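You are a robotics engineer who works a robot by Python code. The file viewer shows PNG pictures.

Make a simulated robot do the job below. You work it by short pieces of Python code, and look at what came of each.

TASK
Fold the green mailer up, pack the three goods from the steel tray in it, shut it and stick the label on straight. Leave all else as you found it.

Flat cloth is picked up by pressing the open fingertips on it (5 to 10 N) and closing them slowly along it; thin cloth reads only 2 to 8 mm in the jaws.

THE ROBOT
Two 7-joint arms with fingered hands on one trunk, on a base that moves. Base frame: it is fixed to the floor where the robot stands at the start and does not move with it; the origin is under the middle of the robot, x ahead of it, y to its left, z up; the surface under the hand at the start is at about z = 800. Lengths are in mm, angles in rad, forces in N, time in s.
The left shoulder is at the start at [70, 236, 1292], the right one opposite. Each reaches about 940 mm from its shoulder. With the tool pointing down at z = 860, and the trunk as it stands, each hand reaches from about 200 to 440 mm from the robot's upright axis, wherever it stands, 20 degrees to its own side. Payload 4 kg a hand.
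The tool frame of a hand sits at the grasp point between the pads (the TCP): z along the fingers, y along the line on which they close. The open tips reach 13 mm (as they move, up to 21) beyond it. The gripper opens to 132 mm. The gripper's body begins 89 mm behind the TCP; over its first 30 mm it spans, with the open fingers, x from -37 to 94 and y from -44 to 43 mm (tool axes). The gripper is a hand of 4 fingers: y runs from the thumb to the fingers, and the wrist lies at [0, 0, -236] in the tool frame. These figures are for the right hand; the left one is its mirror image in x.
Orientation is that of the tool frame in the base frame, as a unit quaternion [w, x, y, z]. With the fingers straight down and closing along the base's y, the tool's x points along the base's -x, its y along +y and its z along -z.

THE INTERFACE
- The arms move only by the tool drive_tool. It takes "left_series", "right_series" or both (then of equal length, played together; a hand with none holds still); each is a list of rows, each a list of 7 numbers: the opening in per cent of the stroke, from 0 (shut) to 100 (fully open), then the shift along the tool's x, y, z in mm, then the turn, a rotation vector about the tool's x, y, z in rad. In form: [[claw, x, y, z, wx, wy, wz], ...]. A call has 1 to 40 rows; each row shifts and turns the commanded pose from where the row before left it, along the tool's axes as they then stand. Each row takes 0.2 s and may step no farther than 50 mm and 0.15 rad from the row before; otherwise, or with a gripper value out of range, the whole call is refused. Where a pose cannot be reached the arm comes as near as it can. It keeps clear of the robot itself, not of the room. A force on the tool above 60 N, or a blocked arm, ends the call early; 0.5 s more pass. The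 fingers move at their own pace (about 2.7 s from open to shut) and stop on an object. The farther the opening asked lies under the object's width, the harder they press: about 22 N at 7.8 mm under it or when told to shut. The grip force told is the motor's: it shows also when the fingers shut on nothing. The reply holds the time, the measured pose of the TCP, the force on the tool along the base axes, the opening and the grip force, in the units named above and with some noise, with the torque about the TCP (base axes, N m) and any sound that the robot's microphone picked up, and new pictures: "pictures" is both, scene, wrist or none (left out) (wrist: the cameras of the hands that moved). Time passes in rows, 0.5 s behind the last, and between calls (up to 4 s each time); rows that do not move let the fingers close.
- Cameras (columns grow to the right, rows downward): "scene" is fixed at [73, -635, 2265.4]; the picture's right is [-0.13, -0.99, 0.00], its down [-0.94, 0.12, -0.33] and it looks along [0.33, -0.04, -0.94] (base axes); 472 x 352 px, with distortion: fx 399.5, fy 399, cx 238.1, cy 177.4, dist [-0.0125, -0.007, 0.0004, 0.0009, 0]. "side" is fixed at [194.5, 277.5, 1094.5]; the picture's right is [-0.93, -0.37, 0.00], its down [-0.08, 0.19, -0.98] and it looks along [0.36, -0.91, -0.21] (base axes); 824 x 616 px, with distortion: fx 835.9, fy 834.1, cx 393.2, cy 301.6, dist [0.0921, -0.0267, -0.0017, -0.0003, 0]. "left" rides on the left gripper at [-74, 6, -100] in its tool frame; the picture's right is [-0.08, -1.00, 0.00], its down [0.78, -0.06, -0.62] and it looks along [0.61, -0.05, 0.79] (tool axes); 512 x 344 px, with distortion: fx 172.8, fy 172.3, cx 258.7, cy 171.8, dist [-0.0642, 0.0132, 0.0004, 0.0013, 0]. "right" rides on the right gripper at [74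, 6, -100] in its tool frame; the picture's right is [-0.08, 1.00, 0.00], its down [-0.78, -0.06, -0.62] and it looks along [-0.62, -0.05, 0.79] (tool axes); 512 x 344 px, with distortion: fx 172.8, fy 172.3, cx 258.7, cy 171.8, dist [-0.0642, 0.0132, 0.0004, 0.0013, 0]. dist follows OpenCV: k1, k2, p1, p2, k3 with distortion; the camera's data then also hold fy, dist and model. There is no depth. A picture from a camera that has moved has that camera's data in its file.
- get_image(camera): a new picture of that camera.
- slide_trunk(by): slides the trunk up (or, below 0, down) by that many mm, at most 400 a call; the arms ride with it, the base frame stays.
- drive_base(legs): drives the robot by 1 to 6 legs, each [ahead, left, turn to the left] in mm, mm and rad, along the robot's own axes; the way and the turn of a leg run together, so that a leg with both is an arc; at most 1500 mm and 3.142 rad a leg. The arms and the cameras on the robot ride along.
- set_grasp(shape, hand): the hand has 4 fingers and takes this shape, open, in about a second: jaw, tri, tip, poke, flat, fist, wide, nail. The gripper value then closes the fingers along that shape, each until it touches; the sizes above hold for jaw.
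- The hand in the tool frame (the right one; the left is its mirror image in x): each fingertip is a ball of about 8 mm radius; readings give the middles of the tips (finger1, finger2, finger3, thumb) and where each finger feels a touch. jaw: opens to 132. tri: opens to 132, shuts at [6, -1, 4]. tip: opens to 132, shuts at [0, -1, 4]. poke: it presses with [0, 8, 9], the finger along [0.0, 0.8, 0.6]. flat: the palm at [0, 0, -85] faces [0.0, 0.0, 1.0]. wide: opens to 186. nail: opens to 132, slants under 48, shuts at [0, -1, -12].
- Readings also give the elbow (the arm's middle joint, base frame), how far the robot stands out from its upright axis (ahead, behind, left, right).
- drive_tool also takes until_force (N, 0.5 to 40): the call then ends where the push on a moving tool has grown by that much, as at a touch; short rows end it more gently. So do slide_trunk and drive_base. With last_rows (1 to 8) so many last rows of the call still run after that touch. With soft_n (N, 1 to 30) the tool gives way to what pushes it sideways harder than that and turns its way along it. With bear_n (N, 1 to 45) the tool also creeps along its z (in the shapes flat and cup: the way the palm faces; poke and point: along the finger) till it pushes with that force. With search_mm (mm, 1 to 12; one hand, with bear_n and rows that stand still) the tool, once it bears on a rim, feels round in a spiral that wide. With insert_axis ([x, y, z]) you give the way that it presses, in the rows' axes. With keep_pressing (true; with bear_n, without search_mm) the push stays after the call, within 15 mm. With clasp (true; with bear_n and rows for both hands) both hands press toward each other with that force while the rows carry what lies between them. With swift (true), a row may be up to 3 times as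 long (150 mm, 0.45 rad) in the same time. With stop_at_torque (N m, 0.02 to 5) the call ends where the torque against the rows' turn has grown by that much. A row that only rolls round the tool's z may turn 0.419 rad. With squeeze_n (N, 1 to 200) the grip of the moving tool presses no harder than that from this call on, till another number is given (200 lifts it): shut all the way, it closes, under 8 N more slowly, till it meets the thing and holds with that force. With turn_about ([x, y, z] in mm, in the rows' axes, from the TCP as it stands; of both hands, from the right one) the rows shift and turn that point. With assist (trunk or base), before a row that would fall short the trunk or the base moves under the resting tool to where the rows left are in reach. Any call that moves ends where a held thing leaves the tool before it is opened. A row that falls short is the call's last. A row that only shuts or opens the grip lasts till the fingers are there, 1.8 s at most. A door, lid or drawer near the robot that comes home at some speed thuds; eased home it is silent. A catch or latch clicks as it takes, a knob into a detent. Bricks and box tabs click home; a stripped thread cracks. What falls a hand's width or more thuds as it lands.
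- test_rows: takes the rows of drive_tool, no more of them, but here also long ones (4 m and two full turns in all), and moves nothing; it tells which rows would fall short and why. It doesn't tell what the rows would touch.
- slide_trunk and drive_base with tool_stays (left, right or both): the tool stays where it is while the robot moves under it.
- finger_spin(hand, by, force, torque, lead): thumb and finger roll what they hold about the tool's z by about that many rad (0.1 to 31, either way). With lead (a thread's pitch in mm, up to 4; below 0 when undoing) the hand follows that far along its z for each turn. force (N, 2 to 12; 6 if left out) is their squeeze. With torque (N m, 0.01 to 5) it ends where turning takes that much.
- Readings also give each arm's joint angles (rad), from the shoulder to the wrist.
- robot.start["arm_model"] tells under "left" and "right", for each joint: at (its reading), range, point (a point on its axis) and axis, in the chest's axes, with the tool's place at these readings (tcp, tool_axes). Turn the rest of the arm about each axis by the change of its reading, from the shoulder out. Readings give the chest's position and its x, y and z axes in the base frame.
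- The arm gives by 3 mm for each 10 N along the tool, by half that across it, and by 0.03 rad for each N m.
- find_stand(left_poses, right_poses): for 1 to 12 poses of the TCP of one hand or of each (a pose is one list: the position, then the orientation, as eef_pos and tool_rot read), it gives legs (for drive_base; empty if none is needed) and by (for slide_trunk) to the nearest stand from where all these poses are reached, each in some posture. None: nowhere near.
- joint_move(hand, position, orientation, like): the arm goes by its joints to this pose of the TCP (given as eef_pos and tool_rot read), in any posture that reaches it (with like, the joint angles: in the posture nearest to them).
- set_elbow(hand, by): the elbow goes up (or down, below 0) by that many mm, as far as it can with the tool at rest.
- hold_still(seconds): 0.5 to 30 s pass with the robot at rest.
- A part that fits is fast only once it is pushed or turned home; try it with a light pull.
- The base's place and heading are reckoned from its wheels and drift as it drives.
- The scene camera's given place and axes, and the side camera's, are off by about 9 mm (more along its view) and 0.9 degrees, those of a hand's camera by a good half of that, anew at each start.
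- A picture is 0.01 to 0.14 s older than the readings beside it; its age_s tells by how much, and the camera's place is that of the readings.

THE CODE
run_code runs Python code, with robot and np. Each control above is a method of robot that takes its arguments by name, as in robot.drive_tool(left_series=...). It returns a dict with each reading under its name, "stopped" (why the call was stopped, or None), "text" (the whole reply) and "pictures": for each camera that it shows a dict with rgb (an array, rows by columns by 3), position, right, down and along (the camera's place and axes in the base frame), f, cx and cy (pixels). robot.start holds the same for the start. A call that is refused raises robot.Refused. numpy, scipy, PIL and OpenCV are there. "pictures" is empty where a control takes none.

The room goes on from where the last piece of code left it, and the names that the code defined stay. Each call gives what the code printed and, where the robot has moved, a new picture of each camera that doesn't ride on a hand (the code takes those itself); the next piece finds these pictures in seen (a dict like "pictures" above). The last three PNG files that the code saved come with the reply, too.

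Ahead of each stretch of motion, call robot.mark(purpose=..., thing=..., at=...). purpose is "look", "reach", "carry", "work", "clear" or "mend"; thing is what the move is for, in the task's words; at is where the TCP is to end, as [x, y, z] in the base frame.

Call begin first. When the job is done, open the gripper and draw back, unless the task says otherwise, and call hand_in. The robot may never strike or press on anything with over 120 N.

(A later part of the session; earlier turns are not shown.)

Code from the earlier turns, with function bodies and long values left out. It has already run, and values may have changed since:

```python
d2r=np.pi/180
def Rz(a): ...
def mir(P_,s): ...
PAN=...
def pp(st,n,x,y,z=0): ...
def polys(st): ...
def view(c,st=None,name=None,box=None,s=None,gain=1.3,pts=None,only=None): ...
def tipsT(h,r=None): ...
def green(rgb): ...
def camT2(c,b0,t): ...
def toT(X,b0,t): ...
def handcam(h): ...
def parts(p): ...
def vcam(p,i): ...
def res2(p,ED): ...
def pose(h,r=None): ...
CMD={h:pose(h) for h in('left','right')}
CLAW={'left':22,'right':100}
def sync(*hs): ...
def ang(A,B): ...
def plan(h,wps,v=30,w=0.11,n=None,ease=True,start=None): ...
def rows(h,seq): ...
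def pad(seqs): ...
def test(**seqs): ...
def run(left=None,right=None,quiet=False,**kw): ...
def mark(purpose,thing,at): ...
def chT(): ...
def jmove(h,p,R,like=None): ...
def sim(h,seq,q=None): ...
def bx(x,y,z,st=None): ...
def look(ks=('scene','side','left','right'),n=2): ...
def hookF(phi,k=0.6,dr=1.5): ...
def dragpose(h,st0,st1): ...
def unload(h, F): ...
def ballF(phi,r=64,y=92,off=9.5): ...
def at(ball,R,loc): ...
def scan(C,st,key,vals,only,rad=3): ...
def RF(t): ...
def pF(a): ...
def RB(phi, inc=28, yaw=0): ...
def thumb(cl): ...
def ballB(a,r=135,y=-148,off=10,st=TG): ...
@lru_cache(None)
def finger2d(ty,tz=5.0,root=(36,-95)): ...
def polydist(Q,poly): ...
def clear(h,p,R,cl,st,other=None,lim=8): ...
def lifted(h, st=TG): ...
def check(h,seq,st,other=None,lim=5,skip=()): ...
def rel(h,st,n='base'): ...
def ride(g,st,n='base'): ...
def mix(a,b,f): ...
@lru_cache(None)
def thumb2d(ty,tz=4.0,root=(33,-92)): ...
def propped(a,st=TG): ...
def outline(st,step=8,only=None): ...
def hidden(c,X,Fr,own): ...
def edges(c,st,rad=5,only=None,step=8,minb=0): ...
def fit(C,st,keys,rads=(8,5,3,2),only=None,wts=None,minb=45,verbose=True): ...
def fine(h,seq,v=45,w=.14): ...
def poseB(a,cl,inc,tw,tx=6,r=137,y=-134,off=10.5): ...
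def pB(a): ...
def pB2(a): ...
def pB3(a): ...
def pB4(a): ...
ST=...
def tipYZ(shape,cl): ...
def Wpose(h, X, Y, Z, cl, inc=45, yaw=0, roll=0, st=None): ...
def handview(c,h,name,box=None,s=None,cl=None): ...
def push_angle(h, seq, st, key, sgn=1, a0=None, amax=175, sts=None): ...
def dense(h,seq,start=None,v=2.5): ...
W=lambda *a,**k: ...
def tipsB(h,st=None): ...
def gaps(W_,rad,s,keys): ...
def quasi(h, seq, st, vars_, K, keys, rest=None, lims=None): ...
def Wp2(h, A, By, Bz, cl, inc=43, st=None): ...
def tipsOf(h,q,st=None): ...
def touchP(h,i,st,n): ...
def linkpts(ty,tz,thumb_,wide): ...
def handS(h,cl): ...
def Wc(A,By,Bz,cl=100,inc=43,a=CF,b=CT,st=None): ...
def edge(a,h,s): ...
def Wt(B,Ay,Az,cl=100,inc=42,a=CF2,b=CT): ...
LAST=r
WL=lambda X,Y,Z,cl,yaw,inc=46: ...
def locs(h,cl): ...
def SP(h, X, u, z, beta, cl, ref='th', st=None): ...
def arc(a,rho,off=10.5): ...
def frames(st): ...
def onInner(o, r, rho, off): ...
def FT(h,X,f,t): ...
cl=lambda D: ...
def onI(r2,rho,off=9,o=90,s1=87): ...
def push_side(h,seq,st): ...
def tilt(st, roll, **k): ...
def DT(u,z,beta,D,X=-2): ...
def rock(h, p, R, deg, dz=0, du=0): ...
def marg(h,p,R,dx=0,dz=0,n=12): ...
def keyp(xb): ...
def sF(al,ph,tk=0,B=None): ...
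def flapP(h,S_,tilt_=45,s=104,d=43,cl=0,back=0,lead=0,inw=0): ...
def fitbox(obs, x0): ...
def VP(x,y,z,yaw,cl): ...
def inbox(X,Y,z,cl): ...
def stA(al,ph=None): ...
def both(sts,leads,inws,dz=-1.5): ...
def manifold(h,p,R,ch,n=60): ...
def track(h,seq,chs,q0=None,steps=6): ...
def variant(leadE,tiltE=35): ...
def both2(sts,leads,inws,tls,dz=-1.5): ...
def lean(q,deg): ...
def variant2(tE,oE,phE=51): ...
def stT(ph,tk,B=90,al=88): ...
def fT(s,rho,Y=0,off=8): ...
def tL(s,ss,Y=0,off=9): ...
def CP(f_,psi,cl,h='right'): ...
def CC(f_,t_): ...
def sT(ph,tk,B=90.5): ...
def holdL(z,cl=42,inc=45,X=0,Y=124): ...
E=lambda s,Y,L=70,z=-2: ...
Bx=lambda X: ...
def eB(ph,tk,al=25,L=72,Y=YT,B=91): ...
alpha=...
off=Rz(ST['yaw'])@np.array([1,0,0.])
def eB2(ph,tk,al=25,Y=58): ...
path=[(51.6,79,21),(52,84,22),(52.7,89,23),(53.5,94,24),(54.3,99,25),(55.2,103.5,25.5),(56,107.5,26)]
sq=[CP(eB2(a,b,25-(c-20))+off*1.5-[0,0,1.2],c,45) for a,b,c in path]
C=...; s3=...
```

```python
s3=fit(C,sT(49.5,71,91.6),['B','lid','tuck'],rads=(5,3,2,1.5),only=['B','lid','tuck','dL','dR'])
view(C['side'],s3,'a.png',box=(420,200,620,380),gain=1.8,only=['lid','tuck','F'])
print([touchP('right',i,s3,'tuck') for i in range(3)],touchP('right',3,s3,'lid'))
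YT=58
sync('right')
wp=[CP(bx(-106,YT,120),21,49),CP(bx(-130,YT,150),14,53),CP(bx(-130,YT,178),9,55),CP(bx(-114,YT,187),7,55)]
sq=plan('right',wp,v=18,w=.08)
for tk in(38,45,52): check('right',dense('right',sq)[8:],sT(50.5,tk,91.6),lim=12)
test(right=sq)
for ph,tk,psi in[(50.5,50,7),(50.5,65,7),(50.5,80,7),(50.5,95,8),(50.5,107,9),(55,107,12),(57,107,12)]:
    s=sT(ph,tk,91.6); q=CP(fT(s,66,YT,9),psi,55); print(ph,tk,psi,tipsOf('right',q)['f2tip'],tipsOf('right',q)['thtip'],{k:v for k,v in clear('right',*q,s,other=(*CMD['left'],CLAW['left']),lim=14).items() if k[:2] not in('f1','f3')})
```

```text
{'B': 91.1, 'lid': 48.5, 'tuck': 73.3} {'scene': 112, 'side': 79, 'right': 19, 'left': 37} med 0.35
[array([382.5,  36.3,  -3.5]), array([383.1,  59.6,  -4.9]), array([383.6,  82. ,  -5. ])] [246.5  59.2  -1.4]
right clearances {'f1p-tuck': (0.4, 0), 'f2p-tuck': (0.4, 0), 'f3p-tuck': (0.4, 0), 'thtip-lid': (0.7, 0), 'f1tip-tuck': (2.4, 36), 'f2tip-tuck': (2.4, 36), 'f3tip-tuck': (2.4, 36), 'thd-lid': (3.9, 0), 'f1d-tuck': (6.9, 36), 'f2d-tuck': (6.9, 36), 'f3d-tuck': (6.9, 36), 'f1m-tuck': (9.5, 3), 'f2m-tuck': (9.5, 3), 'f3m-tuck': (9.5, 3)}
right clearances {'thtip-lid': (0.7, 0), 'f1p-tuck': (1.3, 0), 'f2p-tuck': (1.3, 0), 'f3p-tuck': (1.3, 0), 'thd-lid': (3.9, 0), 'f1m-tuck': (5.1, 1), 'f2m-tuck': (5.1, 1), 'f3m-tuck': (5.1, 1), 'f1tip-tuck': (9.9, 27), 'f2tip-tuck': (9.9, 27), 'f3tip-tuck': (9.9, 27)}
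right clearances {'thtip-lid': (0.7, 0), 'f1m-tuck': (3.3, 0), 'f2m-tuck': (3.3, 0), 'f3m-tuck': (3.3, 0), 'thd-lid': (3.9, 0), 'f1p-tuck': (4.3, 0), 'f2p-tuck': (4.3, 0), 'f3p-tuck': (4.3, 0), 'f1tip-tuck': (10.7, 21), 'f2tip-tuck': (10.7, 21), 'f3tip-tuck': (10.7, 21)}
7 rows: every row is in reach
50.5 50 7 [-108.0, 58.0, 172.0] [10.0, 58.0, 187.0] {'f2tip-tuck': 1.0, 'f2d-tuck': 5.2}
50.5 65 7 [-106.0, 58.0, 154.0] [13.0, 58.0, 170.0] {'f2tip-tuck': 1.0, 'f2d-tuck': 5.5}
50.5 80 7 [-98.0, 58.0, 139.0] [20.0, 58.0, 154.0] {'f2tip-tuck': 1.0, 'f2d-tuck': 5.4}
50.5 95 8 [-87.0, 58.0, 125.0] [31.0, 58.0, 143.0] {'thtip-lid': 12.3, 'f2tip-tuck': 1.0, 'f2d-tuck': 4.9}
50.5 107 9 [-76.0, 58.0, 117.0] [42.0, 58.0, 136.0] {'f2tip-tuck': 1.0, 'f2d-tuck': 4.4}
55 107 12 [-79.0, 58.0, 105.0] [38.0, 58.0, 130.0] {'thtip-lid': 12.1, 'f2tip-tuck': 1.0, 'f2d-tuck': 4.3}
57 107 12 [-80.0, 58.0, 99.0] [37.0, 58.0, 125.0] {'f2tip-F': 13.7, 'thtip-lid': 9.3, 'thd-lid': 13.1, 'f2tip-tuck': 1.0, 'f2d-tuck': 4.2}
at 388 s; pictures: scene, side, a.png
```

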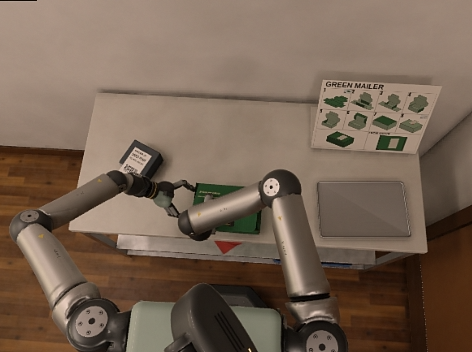

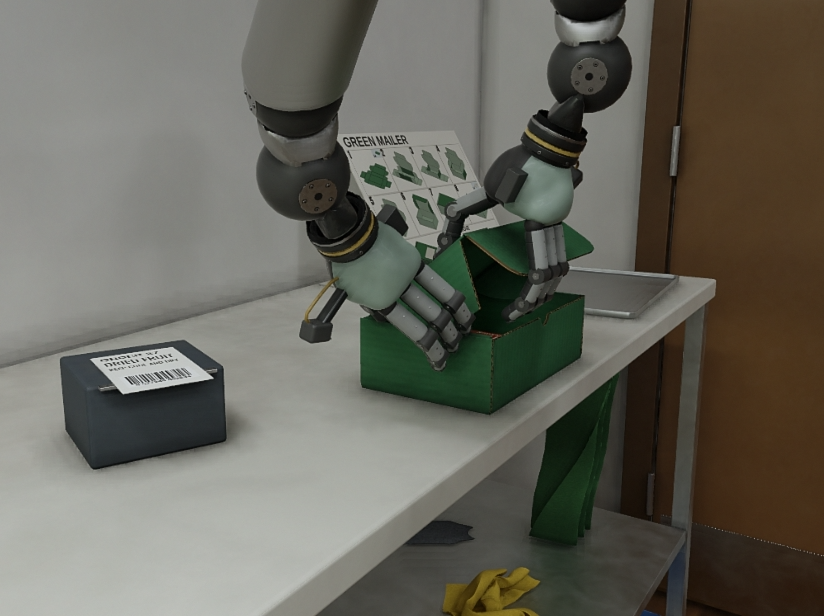

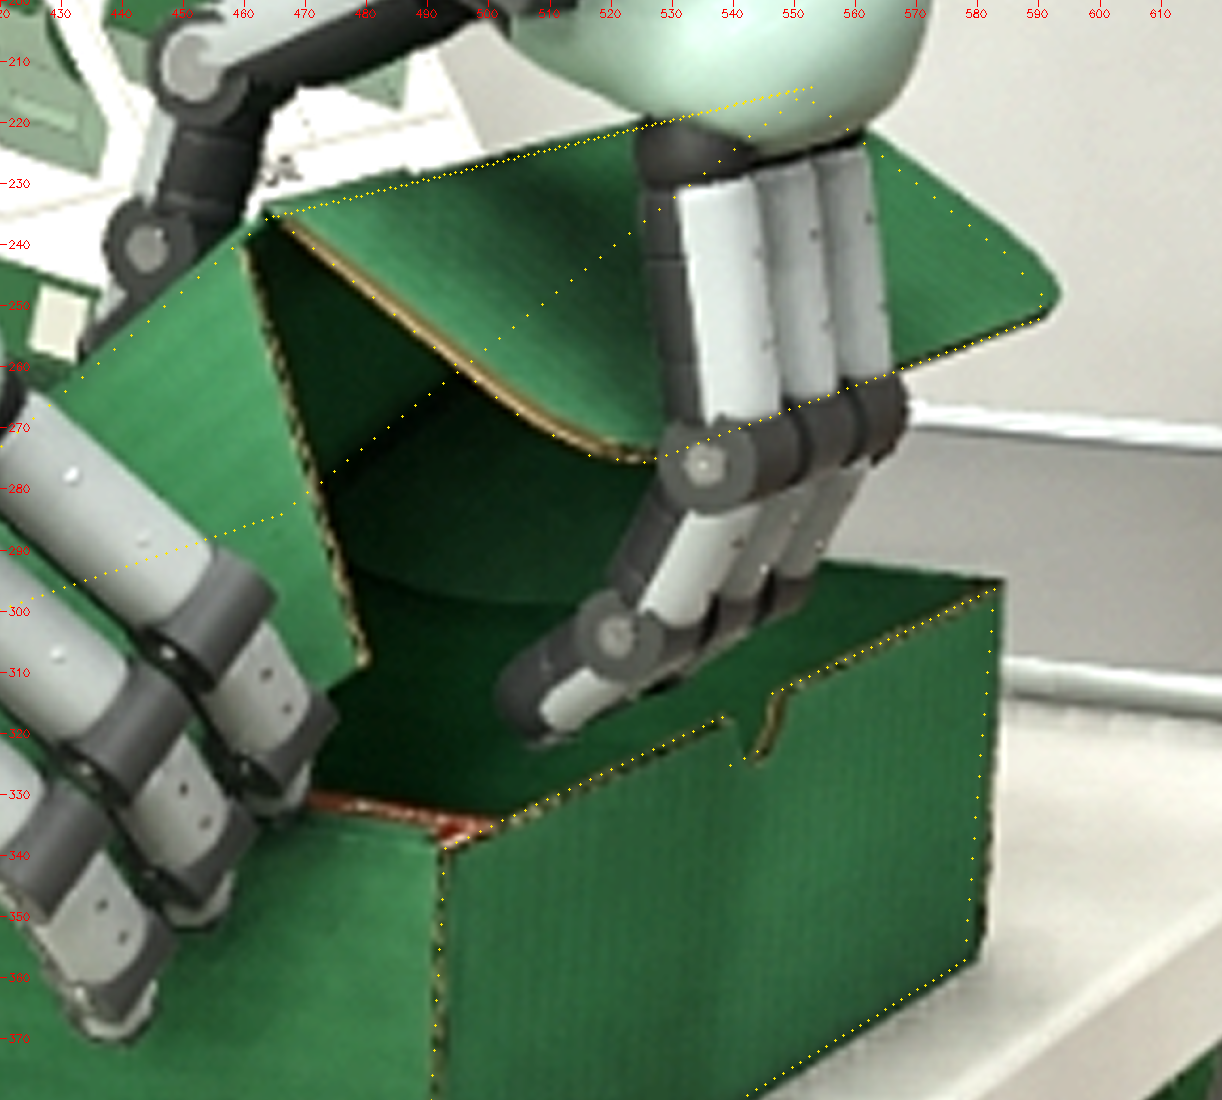

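```python
wp=[CP(bx(-109,YT,122),21,50),CP(bx(-134,YT,151),14,55),CP(bx(-133,YT,181),9,55),CP(bx(-114,YT,190),7,55)]
sq=plan('right',wp,v=18,w=.08)
if test(right=sq):
    mark('mend','tuck flap of the mailer',sq[-1][0]); r=run(right=sq)
    print(tipsB('right')); print(alpha())
    C=look(('scene','side','right','left'),2); tp=tipsT('right')
    s3=fit(C,sT(50,44,91.3),['B','lid','tuck'],rads=(6,4,2,1.5),only=['B','lid','tuck','dL','dR'])
    view(C['side'],s3,'a.png',box=(420,160,640,360),gain=1.8,only=['lid','tuck','F'])
```

```text
8 rows: every row is in reach
t 390.2 stopped: None
right B [-125.1   74.8  201.5] z [ 0.11 -0.   -0.99] y [-0.99  0.02 -0.11] F [0.7 0.7 0.5] open 101.2 grip 0.1 q [1.751, -0.003, -1.913, 1.768, -1.227, 0.0, 0.223]
  > left_touch: [-, -, [17.7, 50.9, 14.3], [-4.8, -54.0, 13.6]]
   err right [ 1.5 -2.6 -0.6] 0.01
[[-111.4   33.1  189.8]
 [-112.7   54.6  190.5]
 [-112.    78.5  189.9]
 [   6.    55.5  203.9]]
Traceback (most recent call last):
  File "code180", line 5, in <module>
    print(tipsB('right')); print(alpha())
                                 ~~~~~^^
  File "code172", line 13, in alpha
    for i,t in enumerate(LAST['right_touch']):
                         ~~~~^^^^^^^^^^^^^^^
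KeyError: 'right_touch'
at 390 s; pictures: scene, side
```

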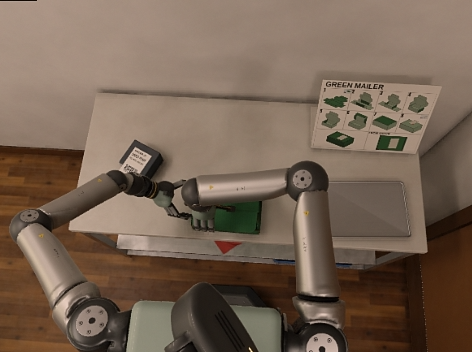

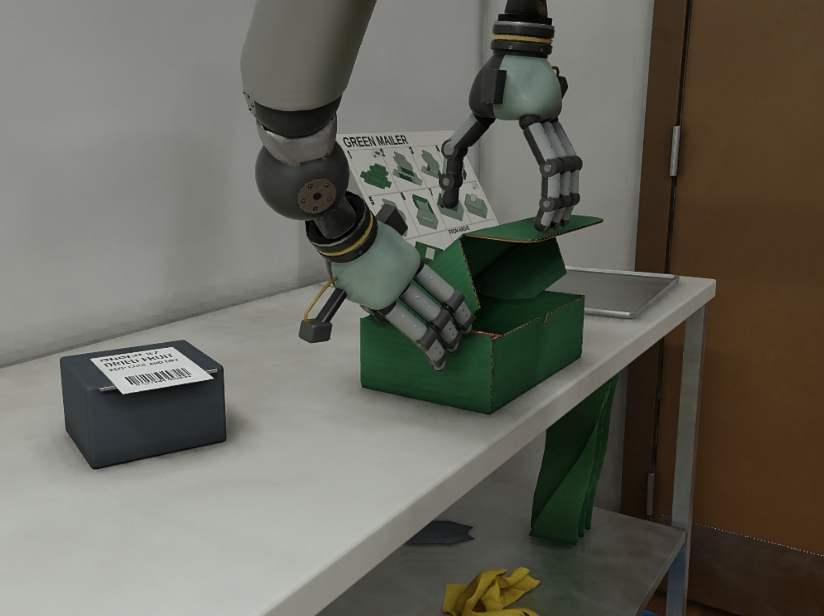

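```python
def alpha():
    tt=np.array(LAST['right_fingertips']); p,R=pose('right'); o=[]
    for i,t in enumerate(LAST.get('right_touch',[])):
        if isinstance(t,(list,tuple)) and len(t)==3:
            d=Rz(-ST['yaw'])@R@(np.array(t)-tt[i]); o.append((i,d.round(1).tolist(),round(float(np.degrees(np.arctan2(-d[2],d[0]))))))
    return o
PAN['tuck']=('lid',(310,0),(0,-1,0),[(310,-106),(365,-105),(377,-99),(383,-87),(383,87),(377,99),(365,105),(310,106)])
PAN['lid']=('B',(156,0),(0,-1,0),[(156,-110.5),(310,-110.5),(310,110.5),(156,110.5)])
C=look(('scene','side','right','left'),3); tp=tipsT('right')
s3=fit(C,sT(49.5,39,91.3),['B','lid','tuck'],rads=(4,3,2,1.5),only=['B','lid','tuck','dL','dR'])
view(C['side'],s3,'a.png',box=(420,160,640,360),gain=1.8,only=['lid','tuck','F'])
view(C['right'],s3,'b.png',box=(130,0,400,250),gain=1.5,only=['lid','tuck'])
print(Bx(pp(s3,'tuck',310,58,-2)),Bx(pp(s3,'tuck',383,58,-2)))
```

```text
{'B': 90.7, 'lid': 48.8, 'tuck': 41.7} {'scene': 22, 'side': 132, 'right': 139, 'left': 46} med 0.24
[-39.5  58.  177.6] [-112.4   58.   176.2]
at 390 s; pictures: a.png, b.png
```

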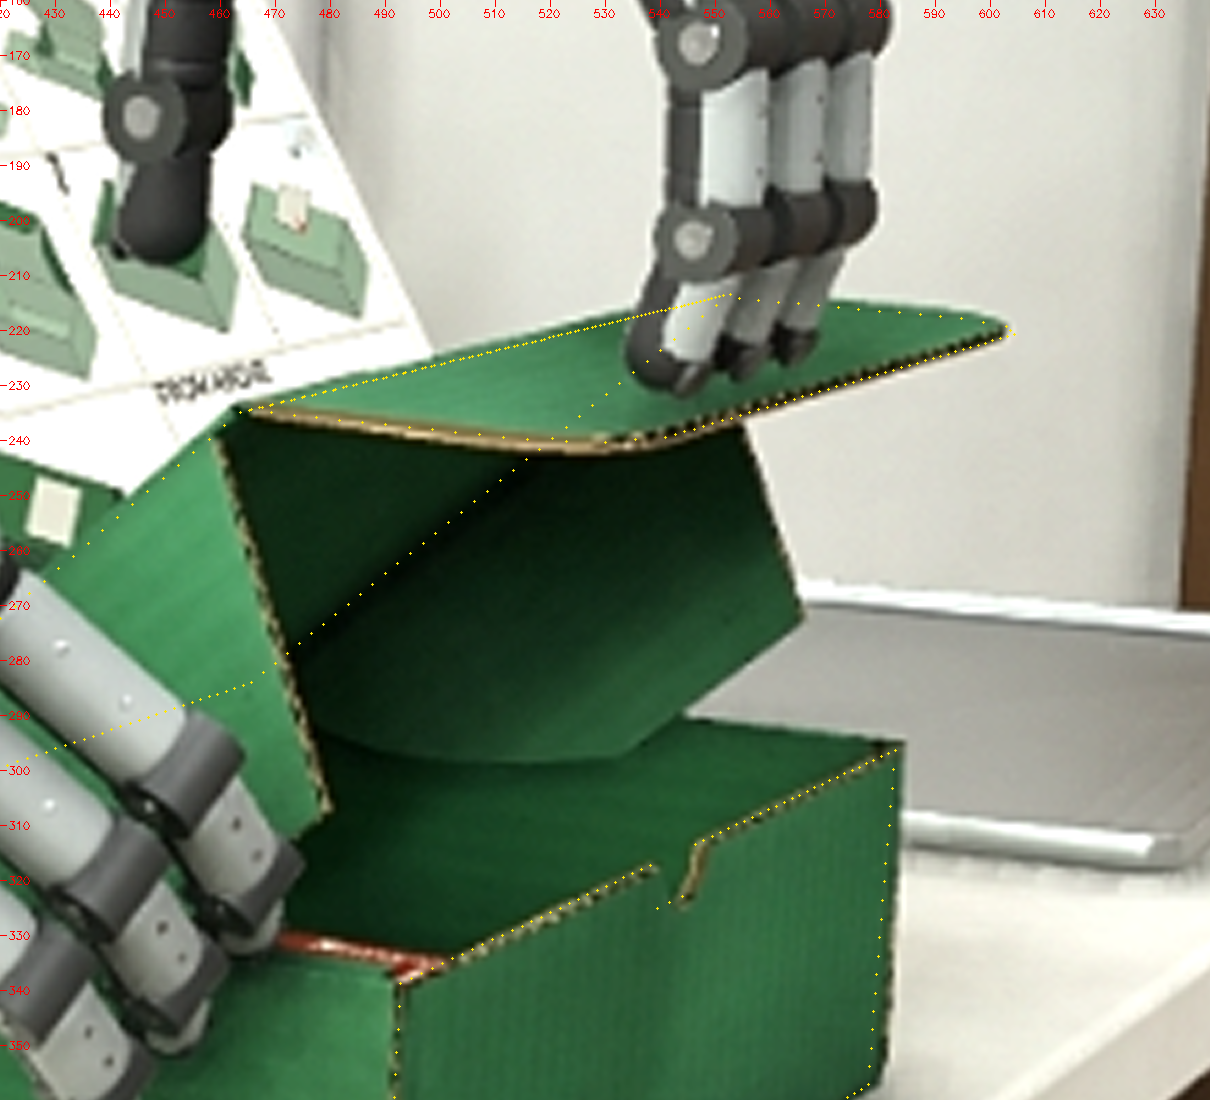

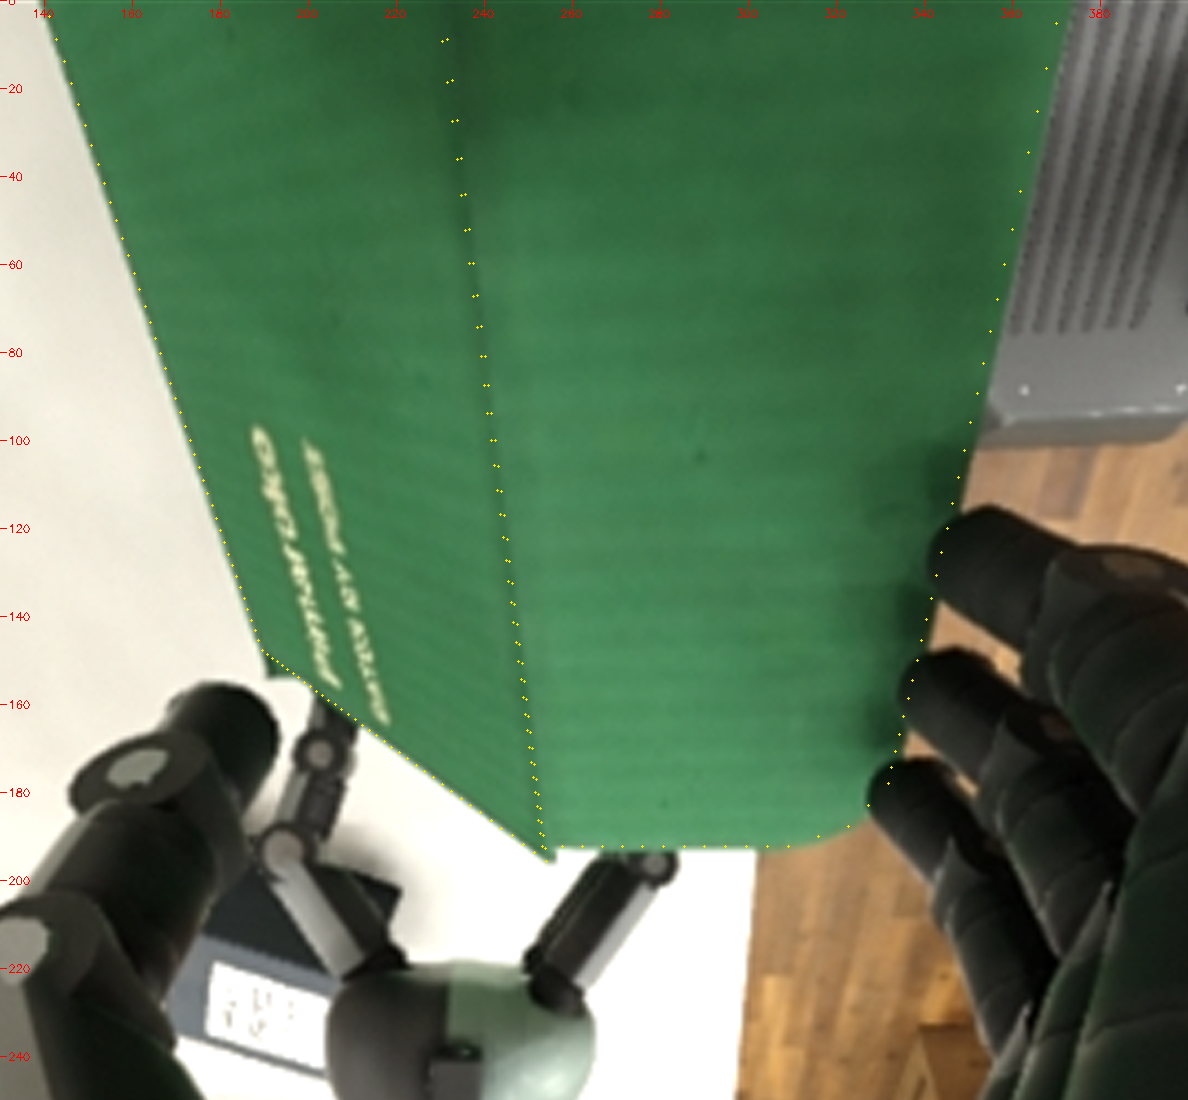

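```python
def fT(s,rho,Y=58,off=8): return pp(s,'tuck',310+rho,Y,-2-off)
path=[(49.5,42,69.5,7,9),(49.5,48,68.5,6.5,8.5),(49.5,55,67.5,6,8),(49.5,62,66.5,6,7.5),(49.5,69,66,6,7),(49.5,76,65.5,6,6.5)]
sq=[CP(fT(sT(a,b,91),rho,58,o),c,55) for a,b,rho,c,o in path]
print([tipsOf('right',q)['f2tip'] for q in sq])
if test(right=sq):
    mark('work','tuck flap of the mailer',sq[-1][0]); r=run(right=sq)
    print(tipsB('right')); print(alpha())
    C=look(('scene','side','right','left'),2)
    s3=fit(C,sT(51,72,91),['B','lid','tuck'],rads=(6,4,2,1.5),only=['B','lid','tuck','dL','dR'])
    view(C['side'],s3,'a.png',box=(420,160,640,360),gain=1.8,only=['lid','tuck','F'])
    print([touchP('right',i,s3,'tuck') for i,*_ in alpha()])
```

```text
[[-110.0, 58.0, 185.0], [-109.0, 58.0, 177.0], [-108.0, 58.0, 168.0], [-105.0, 58.0, 160.0], [-102.0, 58.0, 152.0], [-98.0, 58.0, 145.0]]
6 rows: every row is in reach
t 391.8 stopped: None
right B [-107.5   76.7  154.9] z [ 0.09 -0.   -1.  ] y [-1.    0.02 -0.09] F [-2.9  0.4  2.5] open 103.7 grip 0.0 q [1.667, -0.023, -1.981, 1.642, -1.164, -0.024, 0.12]
  > left_touch: [-, -, [18.3, 49.6, 14.5], [-4.3, -53.4, 12.3]]
  > right_touch: [[22.7, 57.4, 11.1], [0.3, 57.1, 11.2], [-23.5, 56.9, 11.6], -]
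   err right [ 2.5 -0.3 -0.8] 0.016
[[-96.2  34.1 144.8]
 [-96.4  58.  144.7]
 [-95.6  81.  144.5]
 [ 23.6  57.9 155.8]]
[(0, [3.4, 0.9, -5.9], 60), (1, [3.9, -0.6, -6.0], 57), (2, [3.3, 0.2, -6.2], 62)]
{'B': 89.8, 'lid': 50.7, 'tuck': 73.5} {'scene': 22, 'side': 104, 'right': 108, 'left': 60} med 0.29
[array([373.5,  35. ,  -1. ]), array([373.4,  57.4,  -0.7]), array([373.4,  81.2,  -0.3])]
at 392 s; pictures: scene, side, a.png
```

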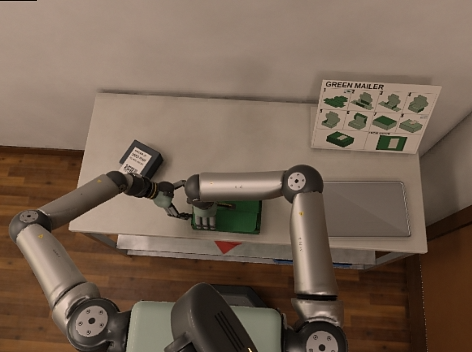

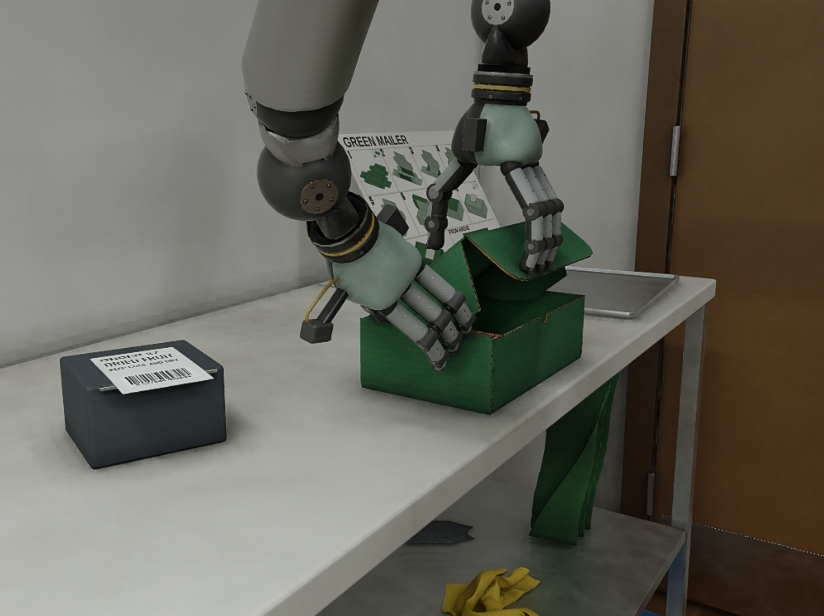

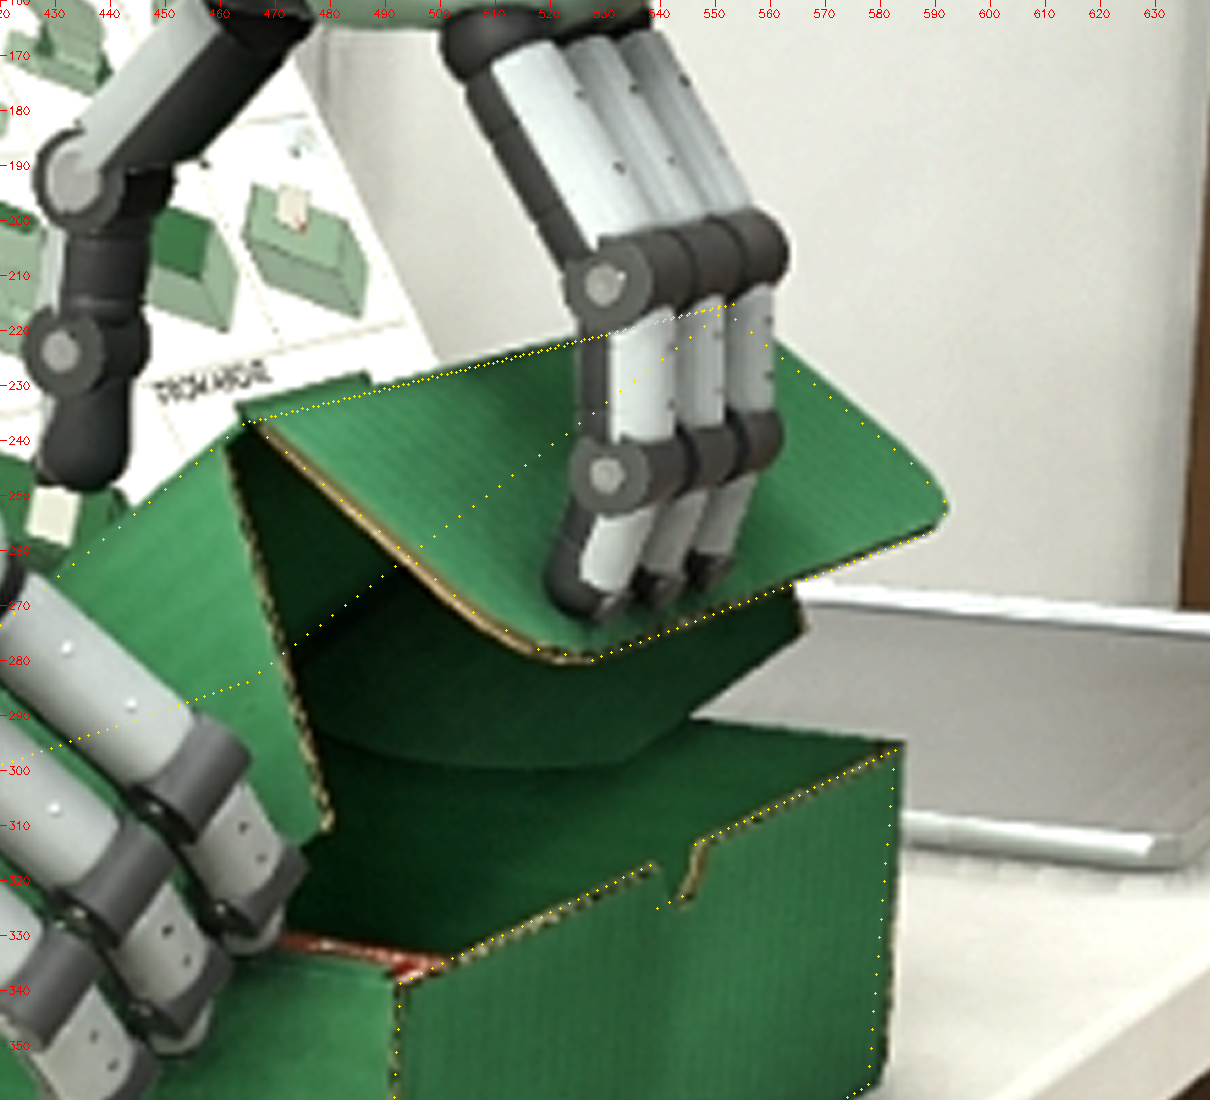

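```python
from scipy.optimize import brentq
def psiT(f_,s,cl,off=9):
    Rn,t=frames(s)['lid']
    def g(psi):
        q=CP(f_,psi,cl); th=q[0]+q[1]@locs('right',cl)[1]; return (Rn.T@(th-t))[2]+2+off
    return brentq(g,-35,45)
path=[(50.5,80,63,5),(50.5,86,62.5,4),(50.5,92,62,3),(50.5,98,61.5,1.5),(50.5,104,61,-.5)]
sq=[CP(fT(sT(a,b,90.5),rho,58,6.5),c,55) for a,b,rho,c in path]
print([(tipsOf('right',q)['f2tip'],tipsOf('right',q)['thtip']) for q in sq])
print([round(psiT(fT(sT(a,b,90.5),rho,58,6.5),sT(a,b,90.5),55),1) for a,b,rho,c in path])
check('right',sq,[sT(a,b,90.5) for a,b,*_ in path],other=(*CMD['left'],CLAW['left']),lim=14,skip=('tip-tuck','d-tuck'))
if test(right=sq):
    mark('work','tuck flap of the mailer',sq[-1][0]); r=run(right=sq)
    print(tipsB('right')); print(alpha())
    C=look(('scene','side','right','left'),2)
    s3=fit(C,sT(51.5,102,90.5),['B','lid','tuck'],rads=(6,4,2,1.5),only=['B','lid','tuck','dL','dR'])
    view(C['side'],s3,'a.png',box=(420,160,640,360),gain=1.8,only=['lid','tuck','F'])
    print([touchP('right',i,s3,'tuck') for i,*_ in alpha()])
```

```text
[([-94.0, 58.0, 139.0], [25.0, 58.0, 151.0]), ([-89.0, 58.0, 134.0], [30.0, 58.0, 144.0]), ([-85.0, 58.0, 130.0], [35.0, 58.0, 137.0]), ([-80.0, 58.0, 126.0], [40.0, 58.0, 130.0]), ([-74.0, 58.0, 123.0], [46.0, 58.0, 123.0])]
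[-3.9, -3.3, -3.0, -3.2, -3.7]
right clearances {'thtip-lid': (5.1, 4), 'thd-lid': (9.2, 4), 'f1m-tuck': (13.6, 4), 'f2m-tuck': (13.6, 4), 'f3m-tuck': (13.6, 4)}
5 rows: every row is in reach
t 393.3 stopped: None
right B [-84.4  75.6 126.9] z [-0.02  0.   -1.  ] y [-1.    0.02  0.02] F [-2.8 -1.   1.8] open 102.7 grip 0.0 q [1.604, -0.045, -2.016, 1.428, -1.129, 0.113, -0.052]
  > left_touch: [-, -, [17.7, 49.5, 13.7], [-5.0, -53.0, 12.5]]
  > right_touch: [[22.9, 53.6, 8.0], [-0.1, 53.2, 8.7], [-23.2, 52.6, 8.4], -]
   err right [ 1.2 -0.8 -0.1] 0.015
[[-72.7  34.9 123.3]
 [-72.   57.  122.1]
 [-72.4  80.1 123.6]
 [ 46.7  57.  121.5]]
[(0, [5.4, -0.6, -3.2], 31), (1, [5.1, 0.3, -2.6], 27), (2, [6.1, 0.3, -3.7], 31)]
{'B': 91.4, 'lid': 49.3, 'tuck': 107.3} {'scene': 16, 'side': 65, 'right': 89, 'left': 35} med 0.28
[array([369.3,  34.3,  -3.6]), array([369.8,  57.3,  -3.1]), array([369.2,  80.4,  -2.7])]
at 393 s; pictures: scene, side, a.png
```

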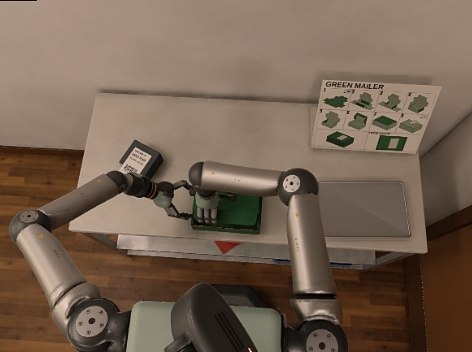

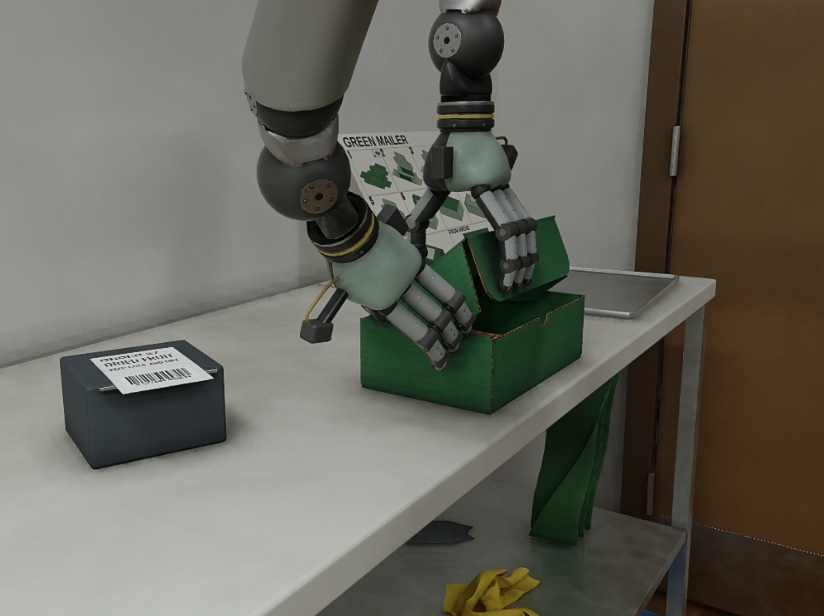

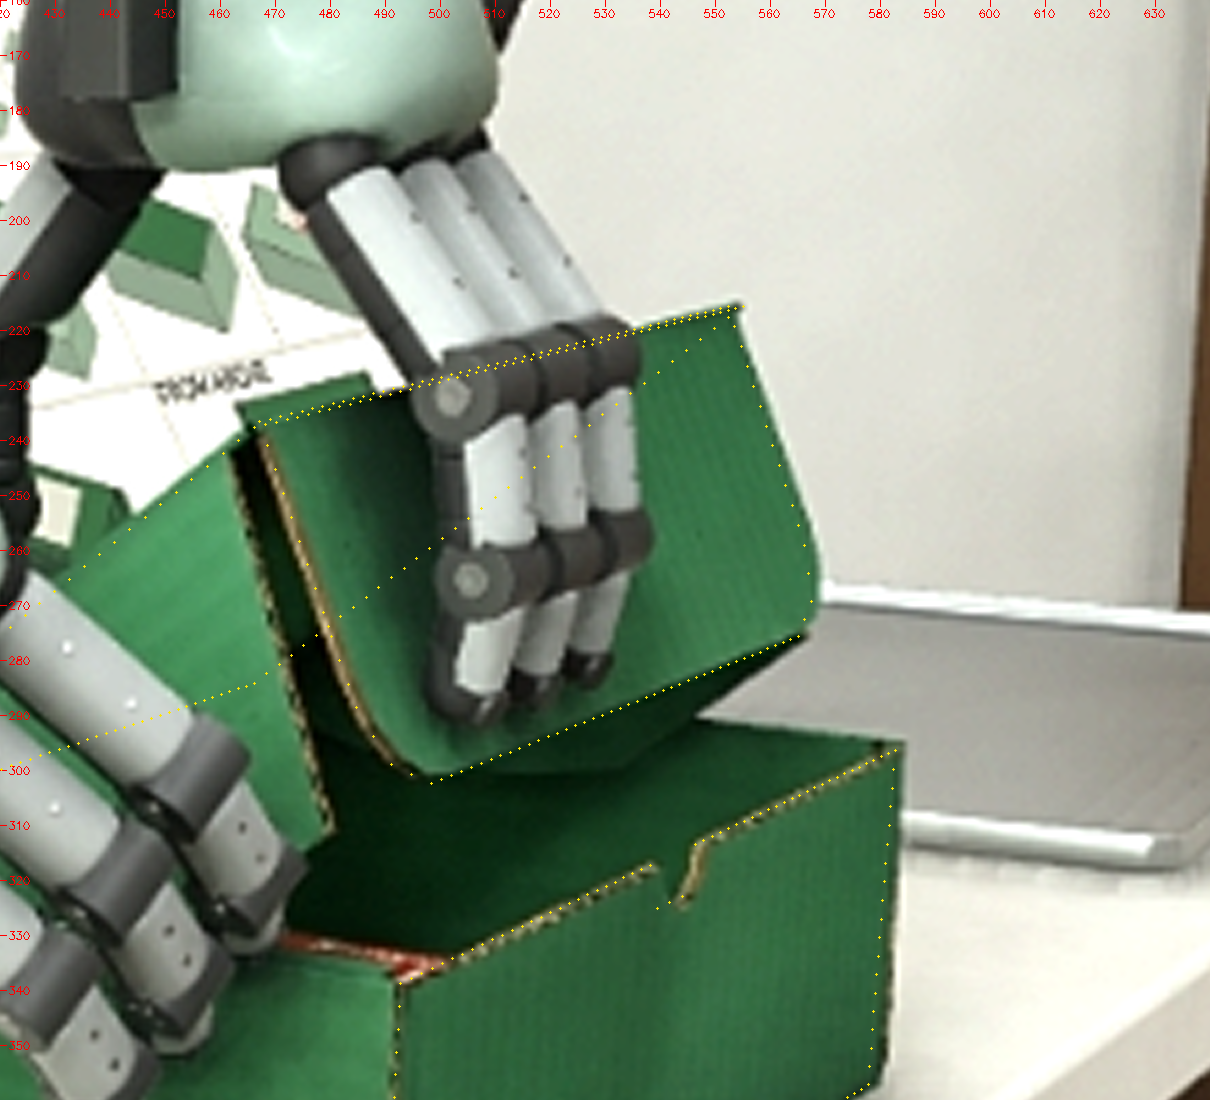

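```python
def both(ph,tk,rho,off=7,offT=6.5,B=91.4,cl=55,zmin=92):
    s=sT(ph,tk,B); f_=fT(s,rho,58,off)
    while Bx(f_)[2]<zmin: rho-=.25; f_=fT(s,rho,58,off)
    return CP(f_,psiT(f_,s,cl,offT),cl),s,rho
P=[both(51,106,59,7,8),both(53,106.5,57,7,6.5),both(55,106.5,56,7,6),both(57,106.5,55,7,6),both(59,106.5,55,7,6)]
sq=[p[0] for p in P]
for q,s,rho in P: print(tipsOf('right',q)['f2tip'],tipsOf('right',q)['thtip'],rho,Bx(pp(s,'tuck',383,58,-2)))
check('right',sq,[p[1] for p in P],other=(*CMD['left'],CLAW['left']),lim=14,skip=('tip-tuck','d-tuck'))
if test(right=sq):
    mark('work','lid of the mailer',sq[-1][0]); r=run(right=sq)
    print(tipsB('right')); print(alpha())
    C=look(('scene','side','right','left'),2)
    s3=fit(C,sT(58.5,106.5,91.4),['B','lid','tuck'],rads=(6,4,2,1.5),only=['B','lid','tuck','dL','dR'])
    view(C['side'],s3,'a.png',box=(420,200,620,380),gain=1.8,only=['lid','tuck','F'])
    print([touchP('right',i,s3,'tuck' if i<3 else 'lid') for i,*_ in alpha()],Bx(pp(s3,'tuck',383,58,-2)))
```

```text
[-73.0, 58.0, 122.0] [46.0, 58.0, 113.0] 59 [-72.5  58.  106.6]
[-74.0, 58.0, 119.0] [45.0, 58.0, 109.0] 57 [-72.9  58.  101.1]
[-75.0, 58.0, 114.0] [45.0, 58.0, 107.0] 56 [-73.7  58.   95.9]
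[-76.0, 58.0, 110.0] [44.0, 58.0, 106.0] 55 [-74.2  58.   90.6]
[-77.0, 58.0, 105.0] [43.0, 58.0, 105.0] 55 [-74.6  58.   85.4]
right clearances {'thtip-lid': (-3.3, 2), 'thd-lid': (1.2, 2), 'f1m-tuck': (9.7, 3), 'f2m-tuck': (9.7, 3), 'f3m-tuck': (9.7, 3), 'f1p-lid': (10.2, 3), 'f2p-lid': (10.2, 3), 'f3p-lid': (10.2, 3), 'f1p-tuck': (10.2, 3), 'f2p-tuck': (10.2, 3), 'f3p-tuck': (10.2, 3), 'f1m-lid': (11.9, 3), 'f2m-lid': (11.9, 3), 'f3m-lid': (11.9, 3)}
5 rows: every row is in reach
t 394.8 stopped: None
right B [-86.1  75.6 111.2] z [-0.02  0.01 -1.  ] y [-1.    0.02  0.02] F [-2.2  0.4  4.6] open 102.0 grip 0.0 q [1.574, -0.049, -2.03, 1.415, -1.11, 0.087, -0.056]
  > left_touch: [-, -, [18.1, 48.5, 13.8], [-5.1, -53.4, 13.3]]
  > right_touch: [[23.1, 51.8, 6.8], [0.3, 51.6, 5.9], [-22.3, 52.5, 6.6], [0.1, -57.2, 10.1]]
   err right [ 2.3 -0.9  2.2] 0.013
[[-74.4  34.9 107.2]
 [-74.5  57.3 107.1]
 [-74.5  80.2 106. ]
 [ 47.   56.9 106.7]]
[(0, [7.3, -0.8, -2.0], 16), (1, [7.6, -0.4, -0.8], 6), (2, [6.7, -0.7, -0.3], 3), (3, [-5.2, 0.2, -6.6], 128)]
{'B': 92.0, 'lid': 54.0, 'tuck': 112.0} {'scene': 18, 'side': 76, 'right': 91, 'left': 36} med 0.31
[array([369.2,  34.1,  -4. ]), array([368.1,  56.9,  -4. ]), array([368.9,  79.5,  -4.8]), array([197.4,  57.1,  -1.6])] [-68.   58.   91.3]
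at 395 s; pictures: scene, side, a.png
```

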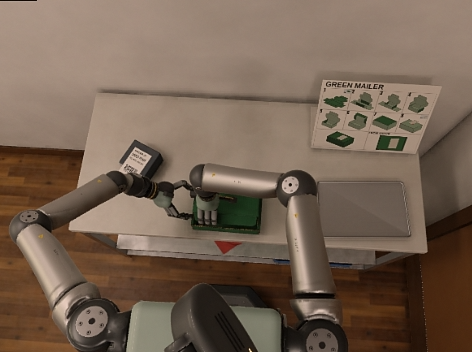

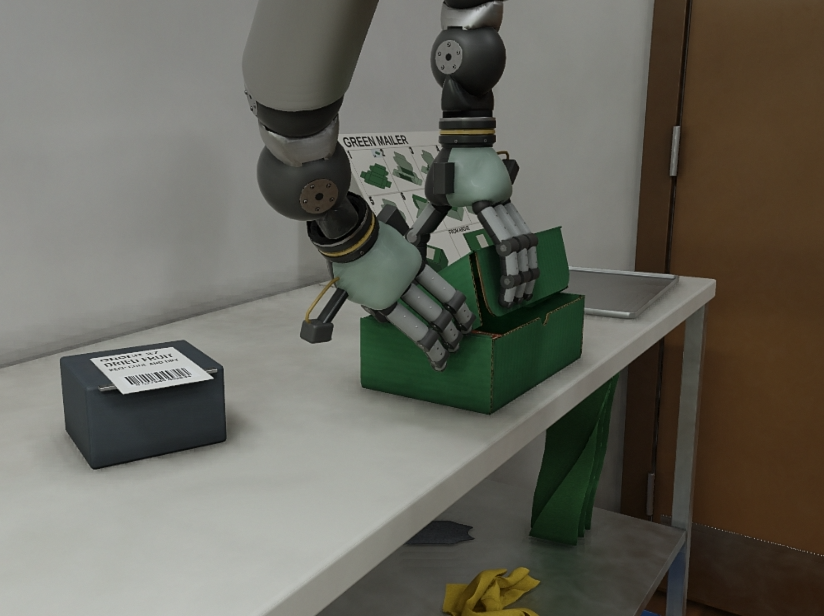

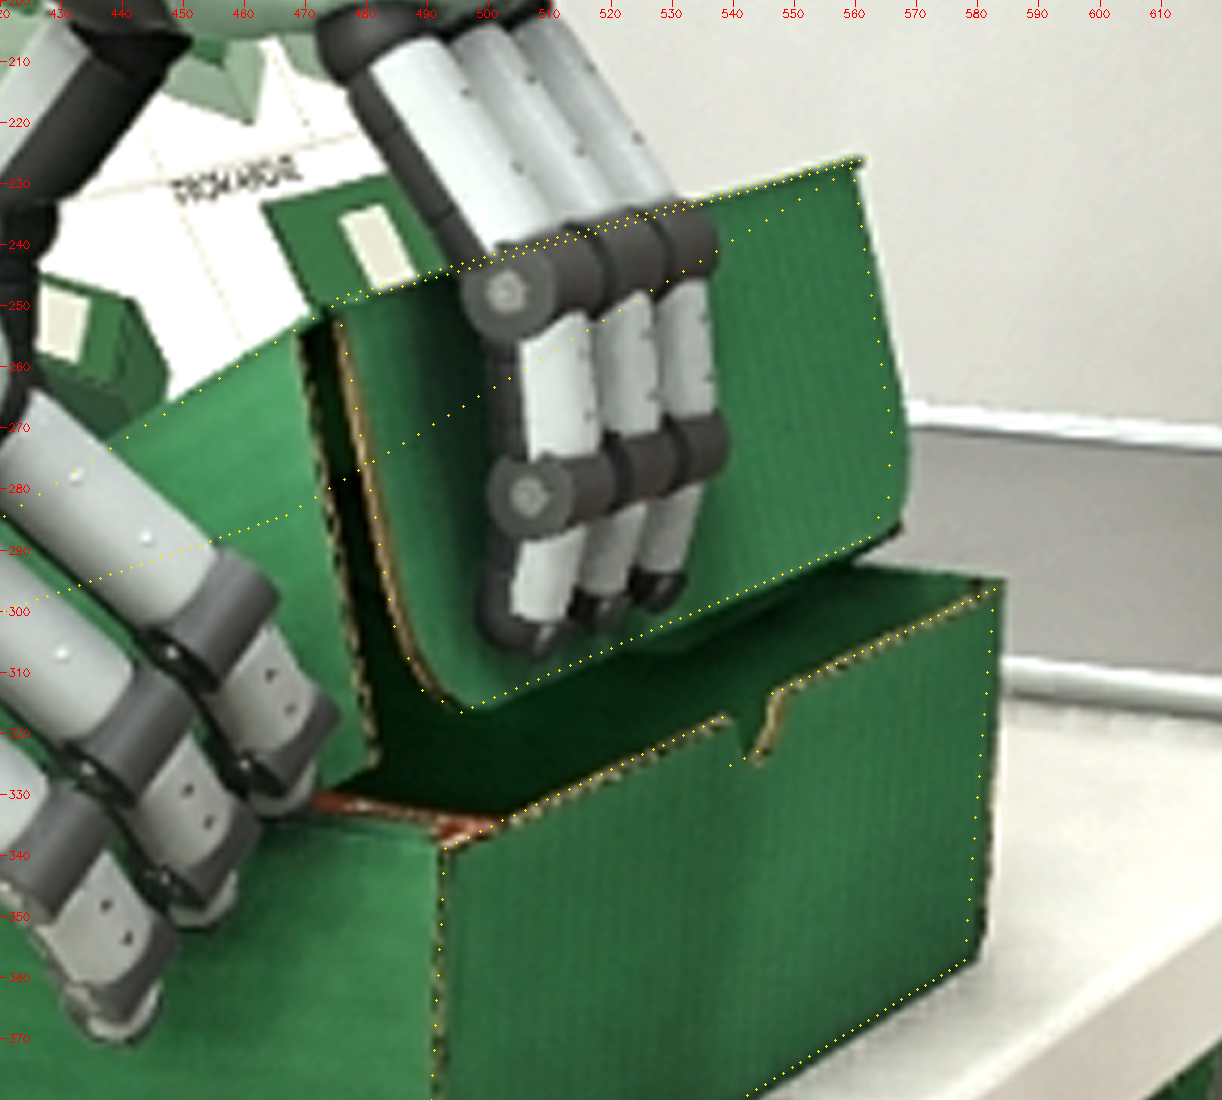

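```python
P=[both(61.5,105.5,55,7.5,6),both(64,104,55,8,6),both(66.5,102.5,52,8.5,6),both(69,101,48,9,6),both(72,99.5,42,9.5,6)]
sq=[p[0] for p in P]
for q,s,rho in P: print(tipsOf('right',q)['f2tip'],tipsOf('right',q)['thtip'],rho,Bx(pp(s,'tuck',383,58,-2)))
check('right',sq,[p[1] for p in P],other=(*CMD['left'],CLAW['left']),lim=14,skip=('tip-tuck','d-tuck'))
if test(right=sq):
    mark('work','lid of the mailer',sq[-1][0]); r=run(right=sq)
    print(tipsB('right')); print(alpha())
    C=look(('scene','side','right','left'),2)
    s3=fit(C,sT(68,102,91.6),['B','lid','tuck'],rads=(6,4,2,1.5),only=['B','lid','tuck','dL','dR'])
    view(C['side'],s3,'a.png',box=(420,200,620,380),gain=1.8,only=['lid','tuck','F'])
    print([touchP('right',i,s3,'tuck' if i<3 else 'lid') for i,*_ in alpha()],Bx(pp(s3,'tuck',383,58,-2)))
```

```text
[-79.0, 58.0, 98.0] [40.0, 58.0, 104.0] 55 [-76.1  58.   79.1]
[-82.0, 58.0, 92.0] [37.0, 58.0, 103.0] 55 [-78.   58.   72.8]
[-83.0, 58.0, 92.0] [36.0, 58.0, 101.0] 48.5 [-79.5  58.   66.4]
[-84.0, 58.0, 92.0] [35.0, 58.0, 100.0] 42.0 [-80.8  58.   59.9]
[-85.0, 58.0, 92.0] [34.0, 58.0, 97.0] 34.0 [-81.6  58.   52. ]
right clearances {'thtip-lid': (-3.3, 0), 'thd-lid': (1.3, 0), 'f1tip-F': (6.6, 1), 'f2tip-F': (6.6, 1), 'f3tip-F': (6.6, 1), 'f1m-tuck': (10.7, 0), 'f2m-tuck': (10.7, 0), 'f3m-tuck': (10.7, 0), 'f1m-lid': (10.8, 4), 'f2m-lid': (10.8, 4), 'f3m-lid': (10.8, 4), 'f1d-F': (10.9, 1), 'f2d-F': (10.9, 1), 'f3d-F': (10.9, 1)}
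5 rows: every row is in reach
t 396.3 stopped: None
right B [-93.7  75.4 103.1] z [ 0.05 -0.01 -1.  ] y [-1.    0.03 -0.05] F [ 1.1 -0.1  9.3] open 103.2 grip 0.1 q [1.564, -0.052, -2.04, 1.478, -1.103, -0.017, 0.007]
  > left_touch: [-, -, [18.6, 48.2, 13.8], [-6.9, -56.0, 12.6]]
  > right_touch: [[22.7, 52.5, 7.1], [0.4, 52.2, 6.5], [-23.3, 53.4, 7.4], [0.3, -60.8, 8.2]]
   err right [ 3.4 -1.3  4. ] 0.013
[[-81.7  34.7  95.4]
 [-81.7  57.1  95. ]
 [-81.3  79.6  95.2]
 [ 42.   57.1 103.2]]
[(0, [6.7, -0.4, -1.9], 16), (1, [7.1, -0.5, -1.0], 8), (2, [5.6, 0.7, -2.1], 21), (3, [-3.7, -1.0, -5.3], 125)]
{'B': 91.2, 'lid': 61.0, 'tuck': 104.0} {'scene': 8, 'side': 69, 'right': 83, 'left': 34} med 0.32
[array([367. ,  34.3,  -3.1]), array([366.4,  56.6,  -2.9]), array([367.6,  80.3,  -3.7]), array([200.1,  56.1,  -1.9])] [-77.7  58.   77.8]
at 396 s; pictures: scene, side, a.png
```

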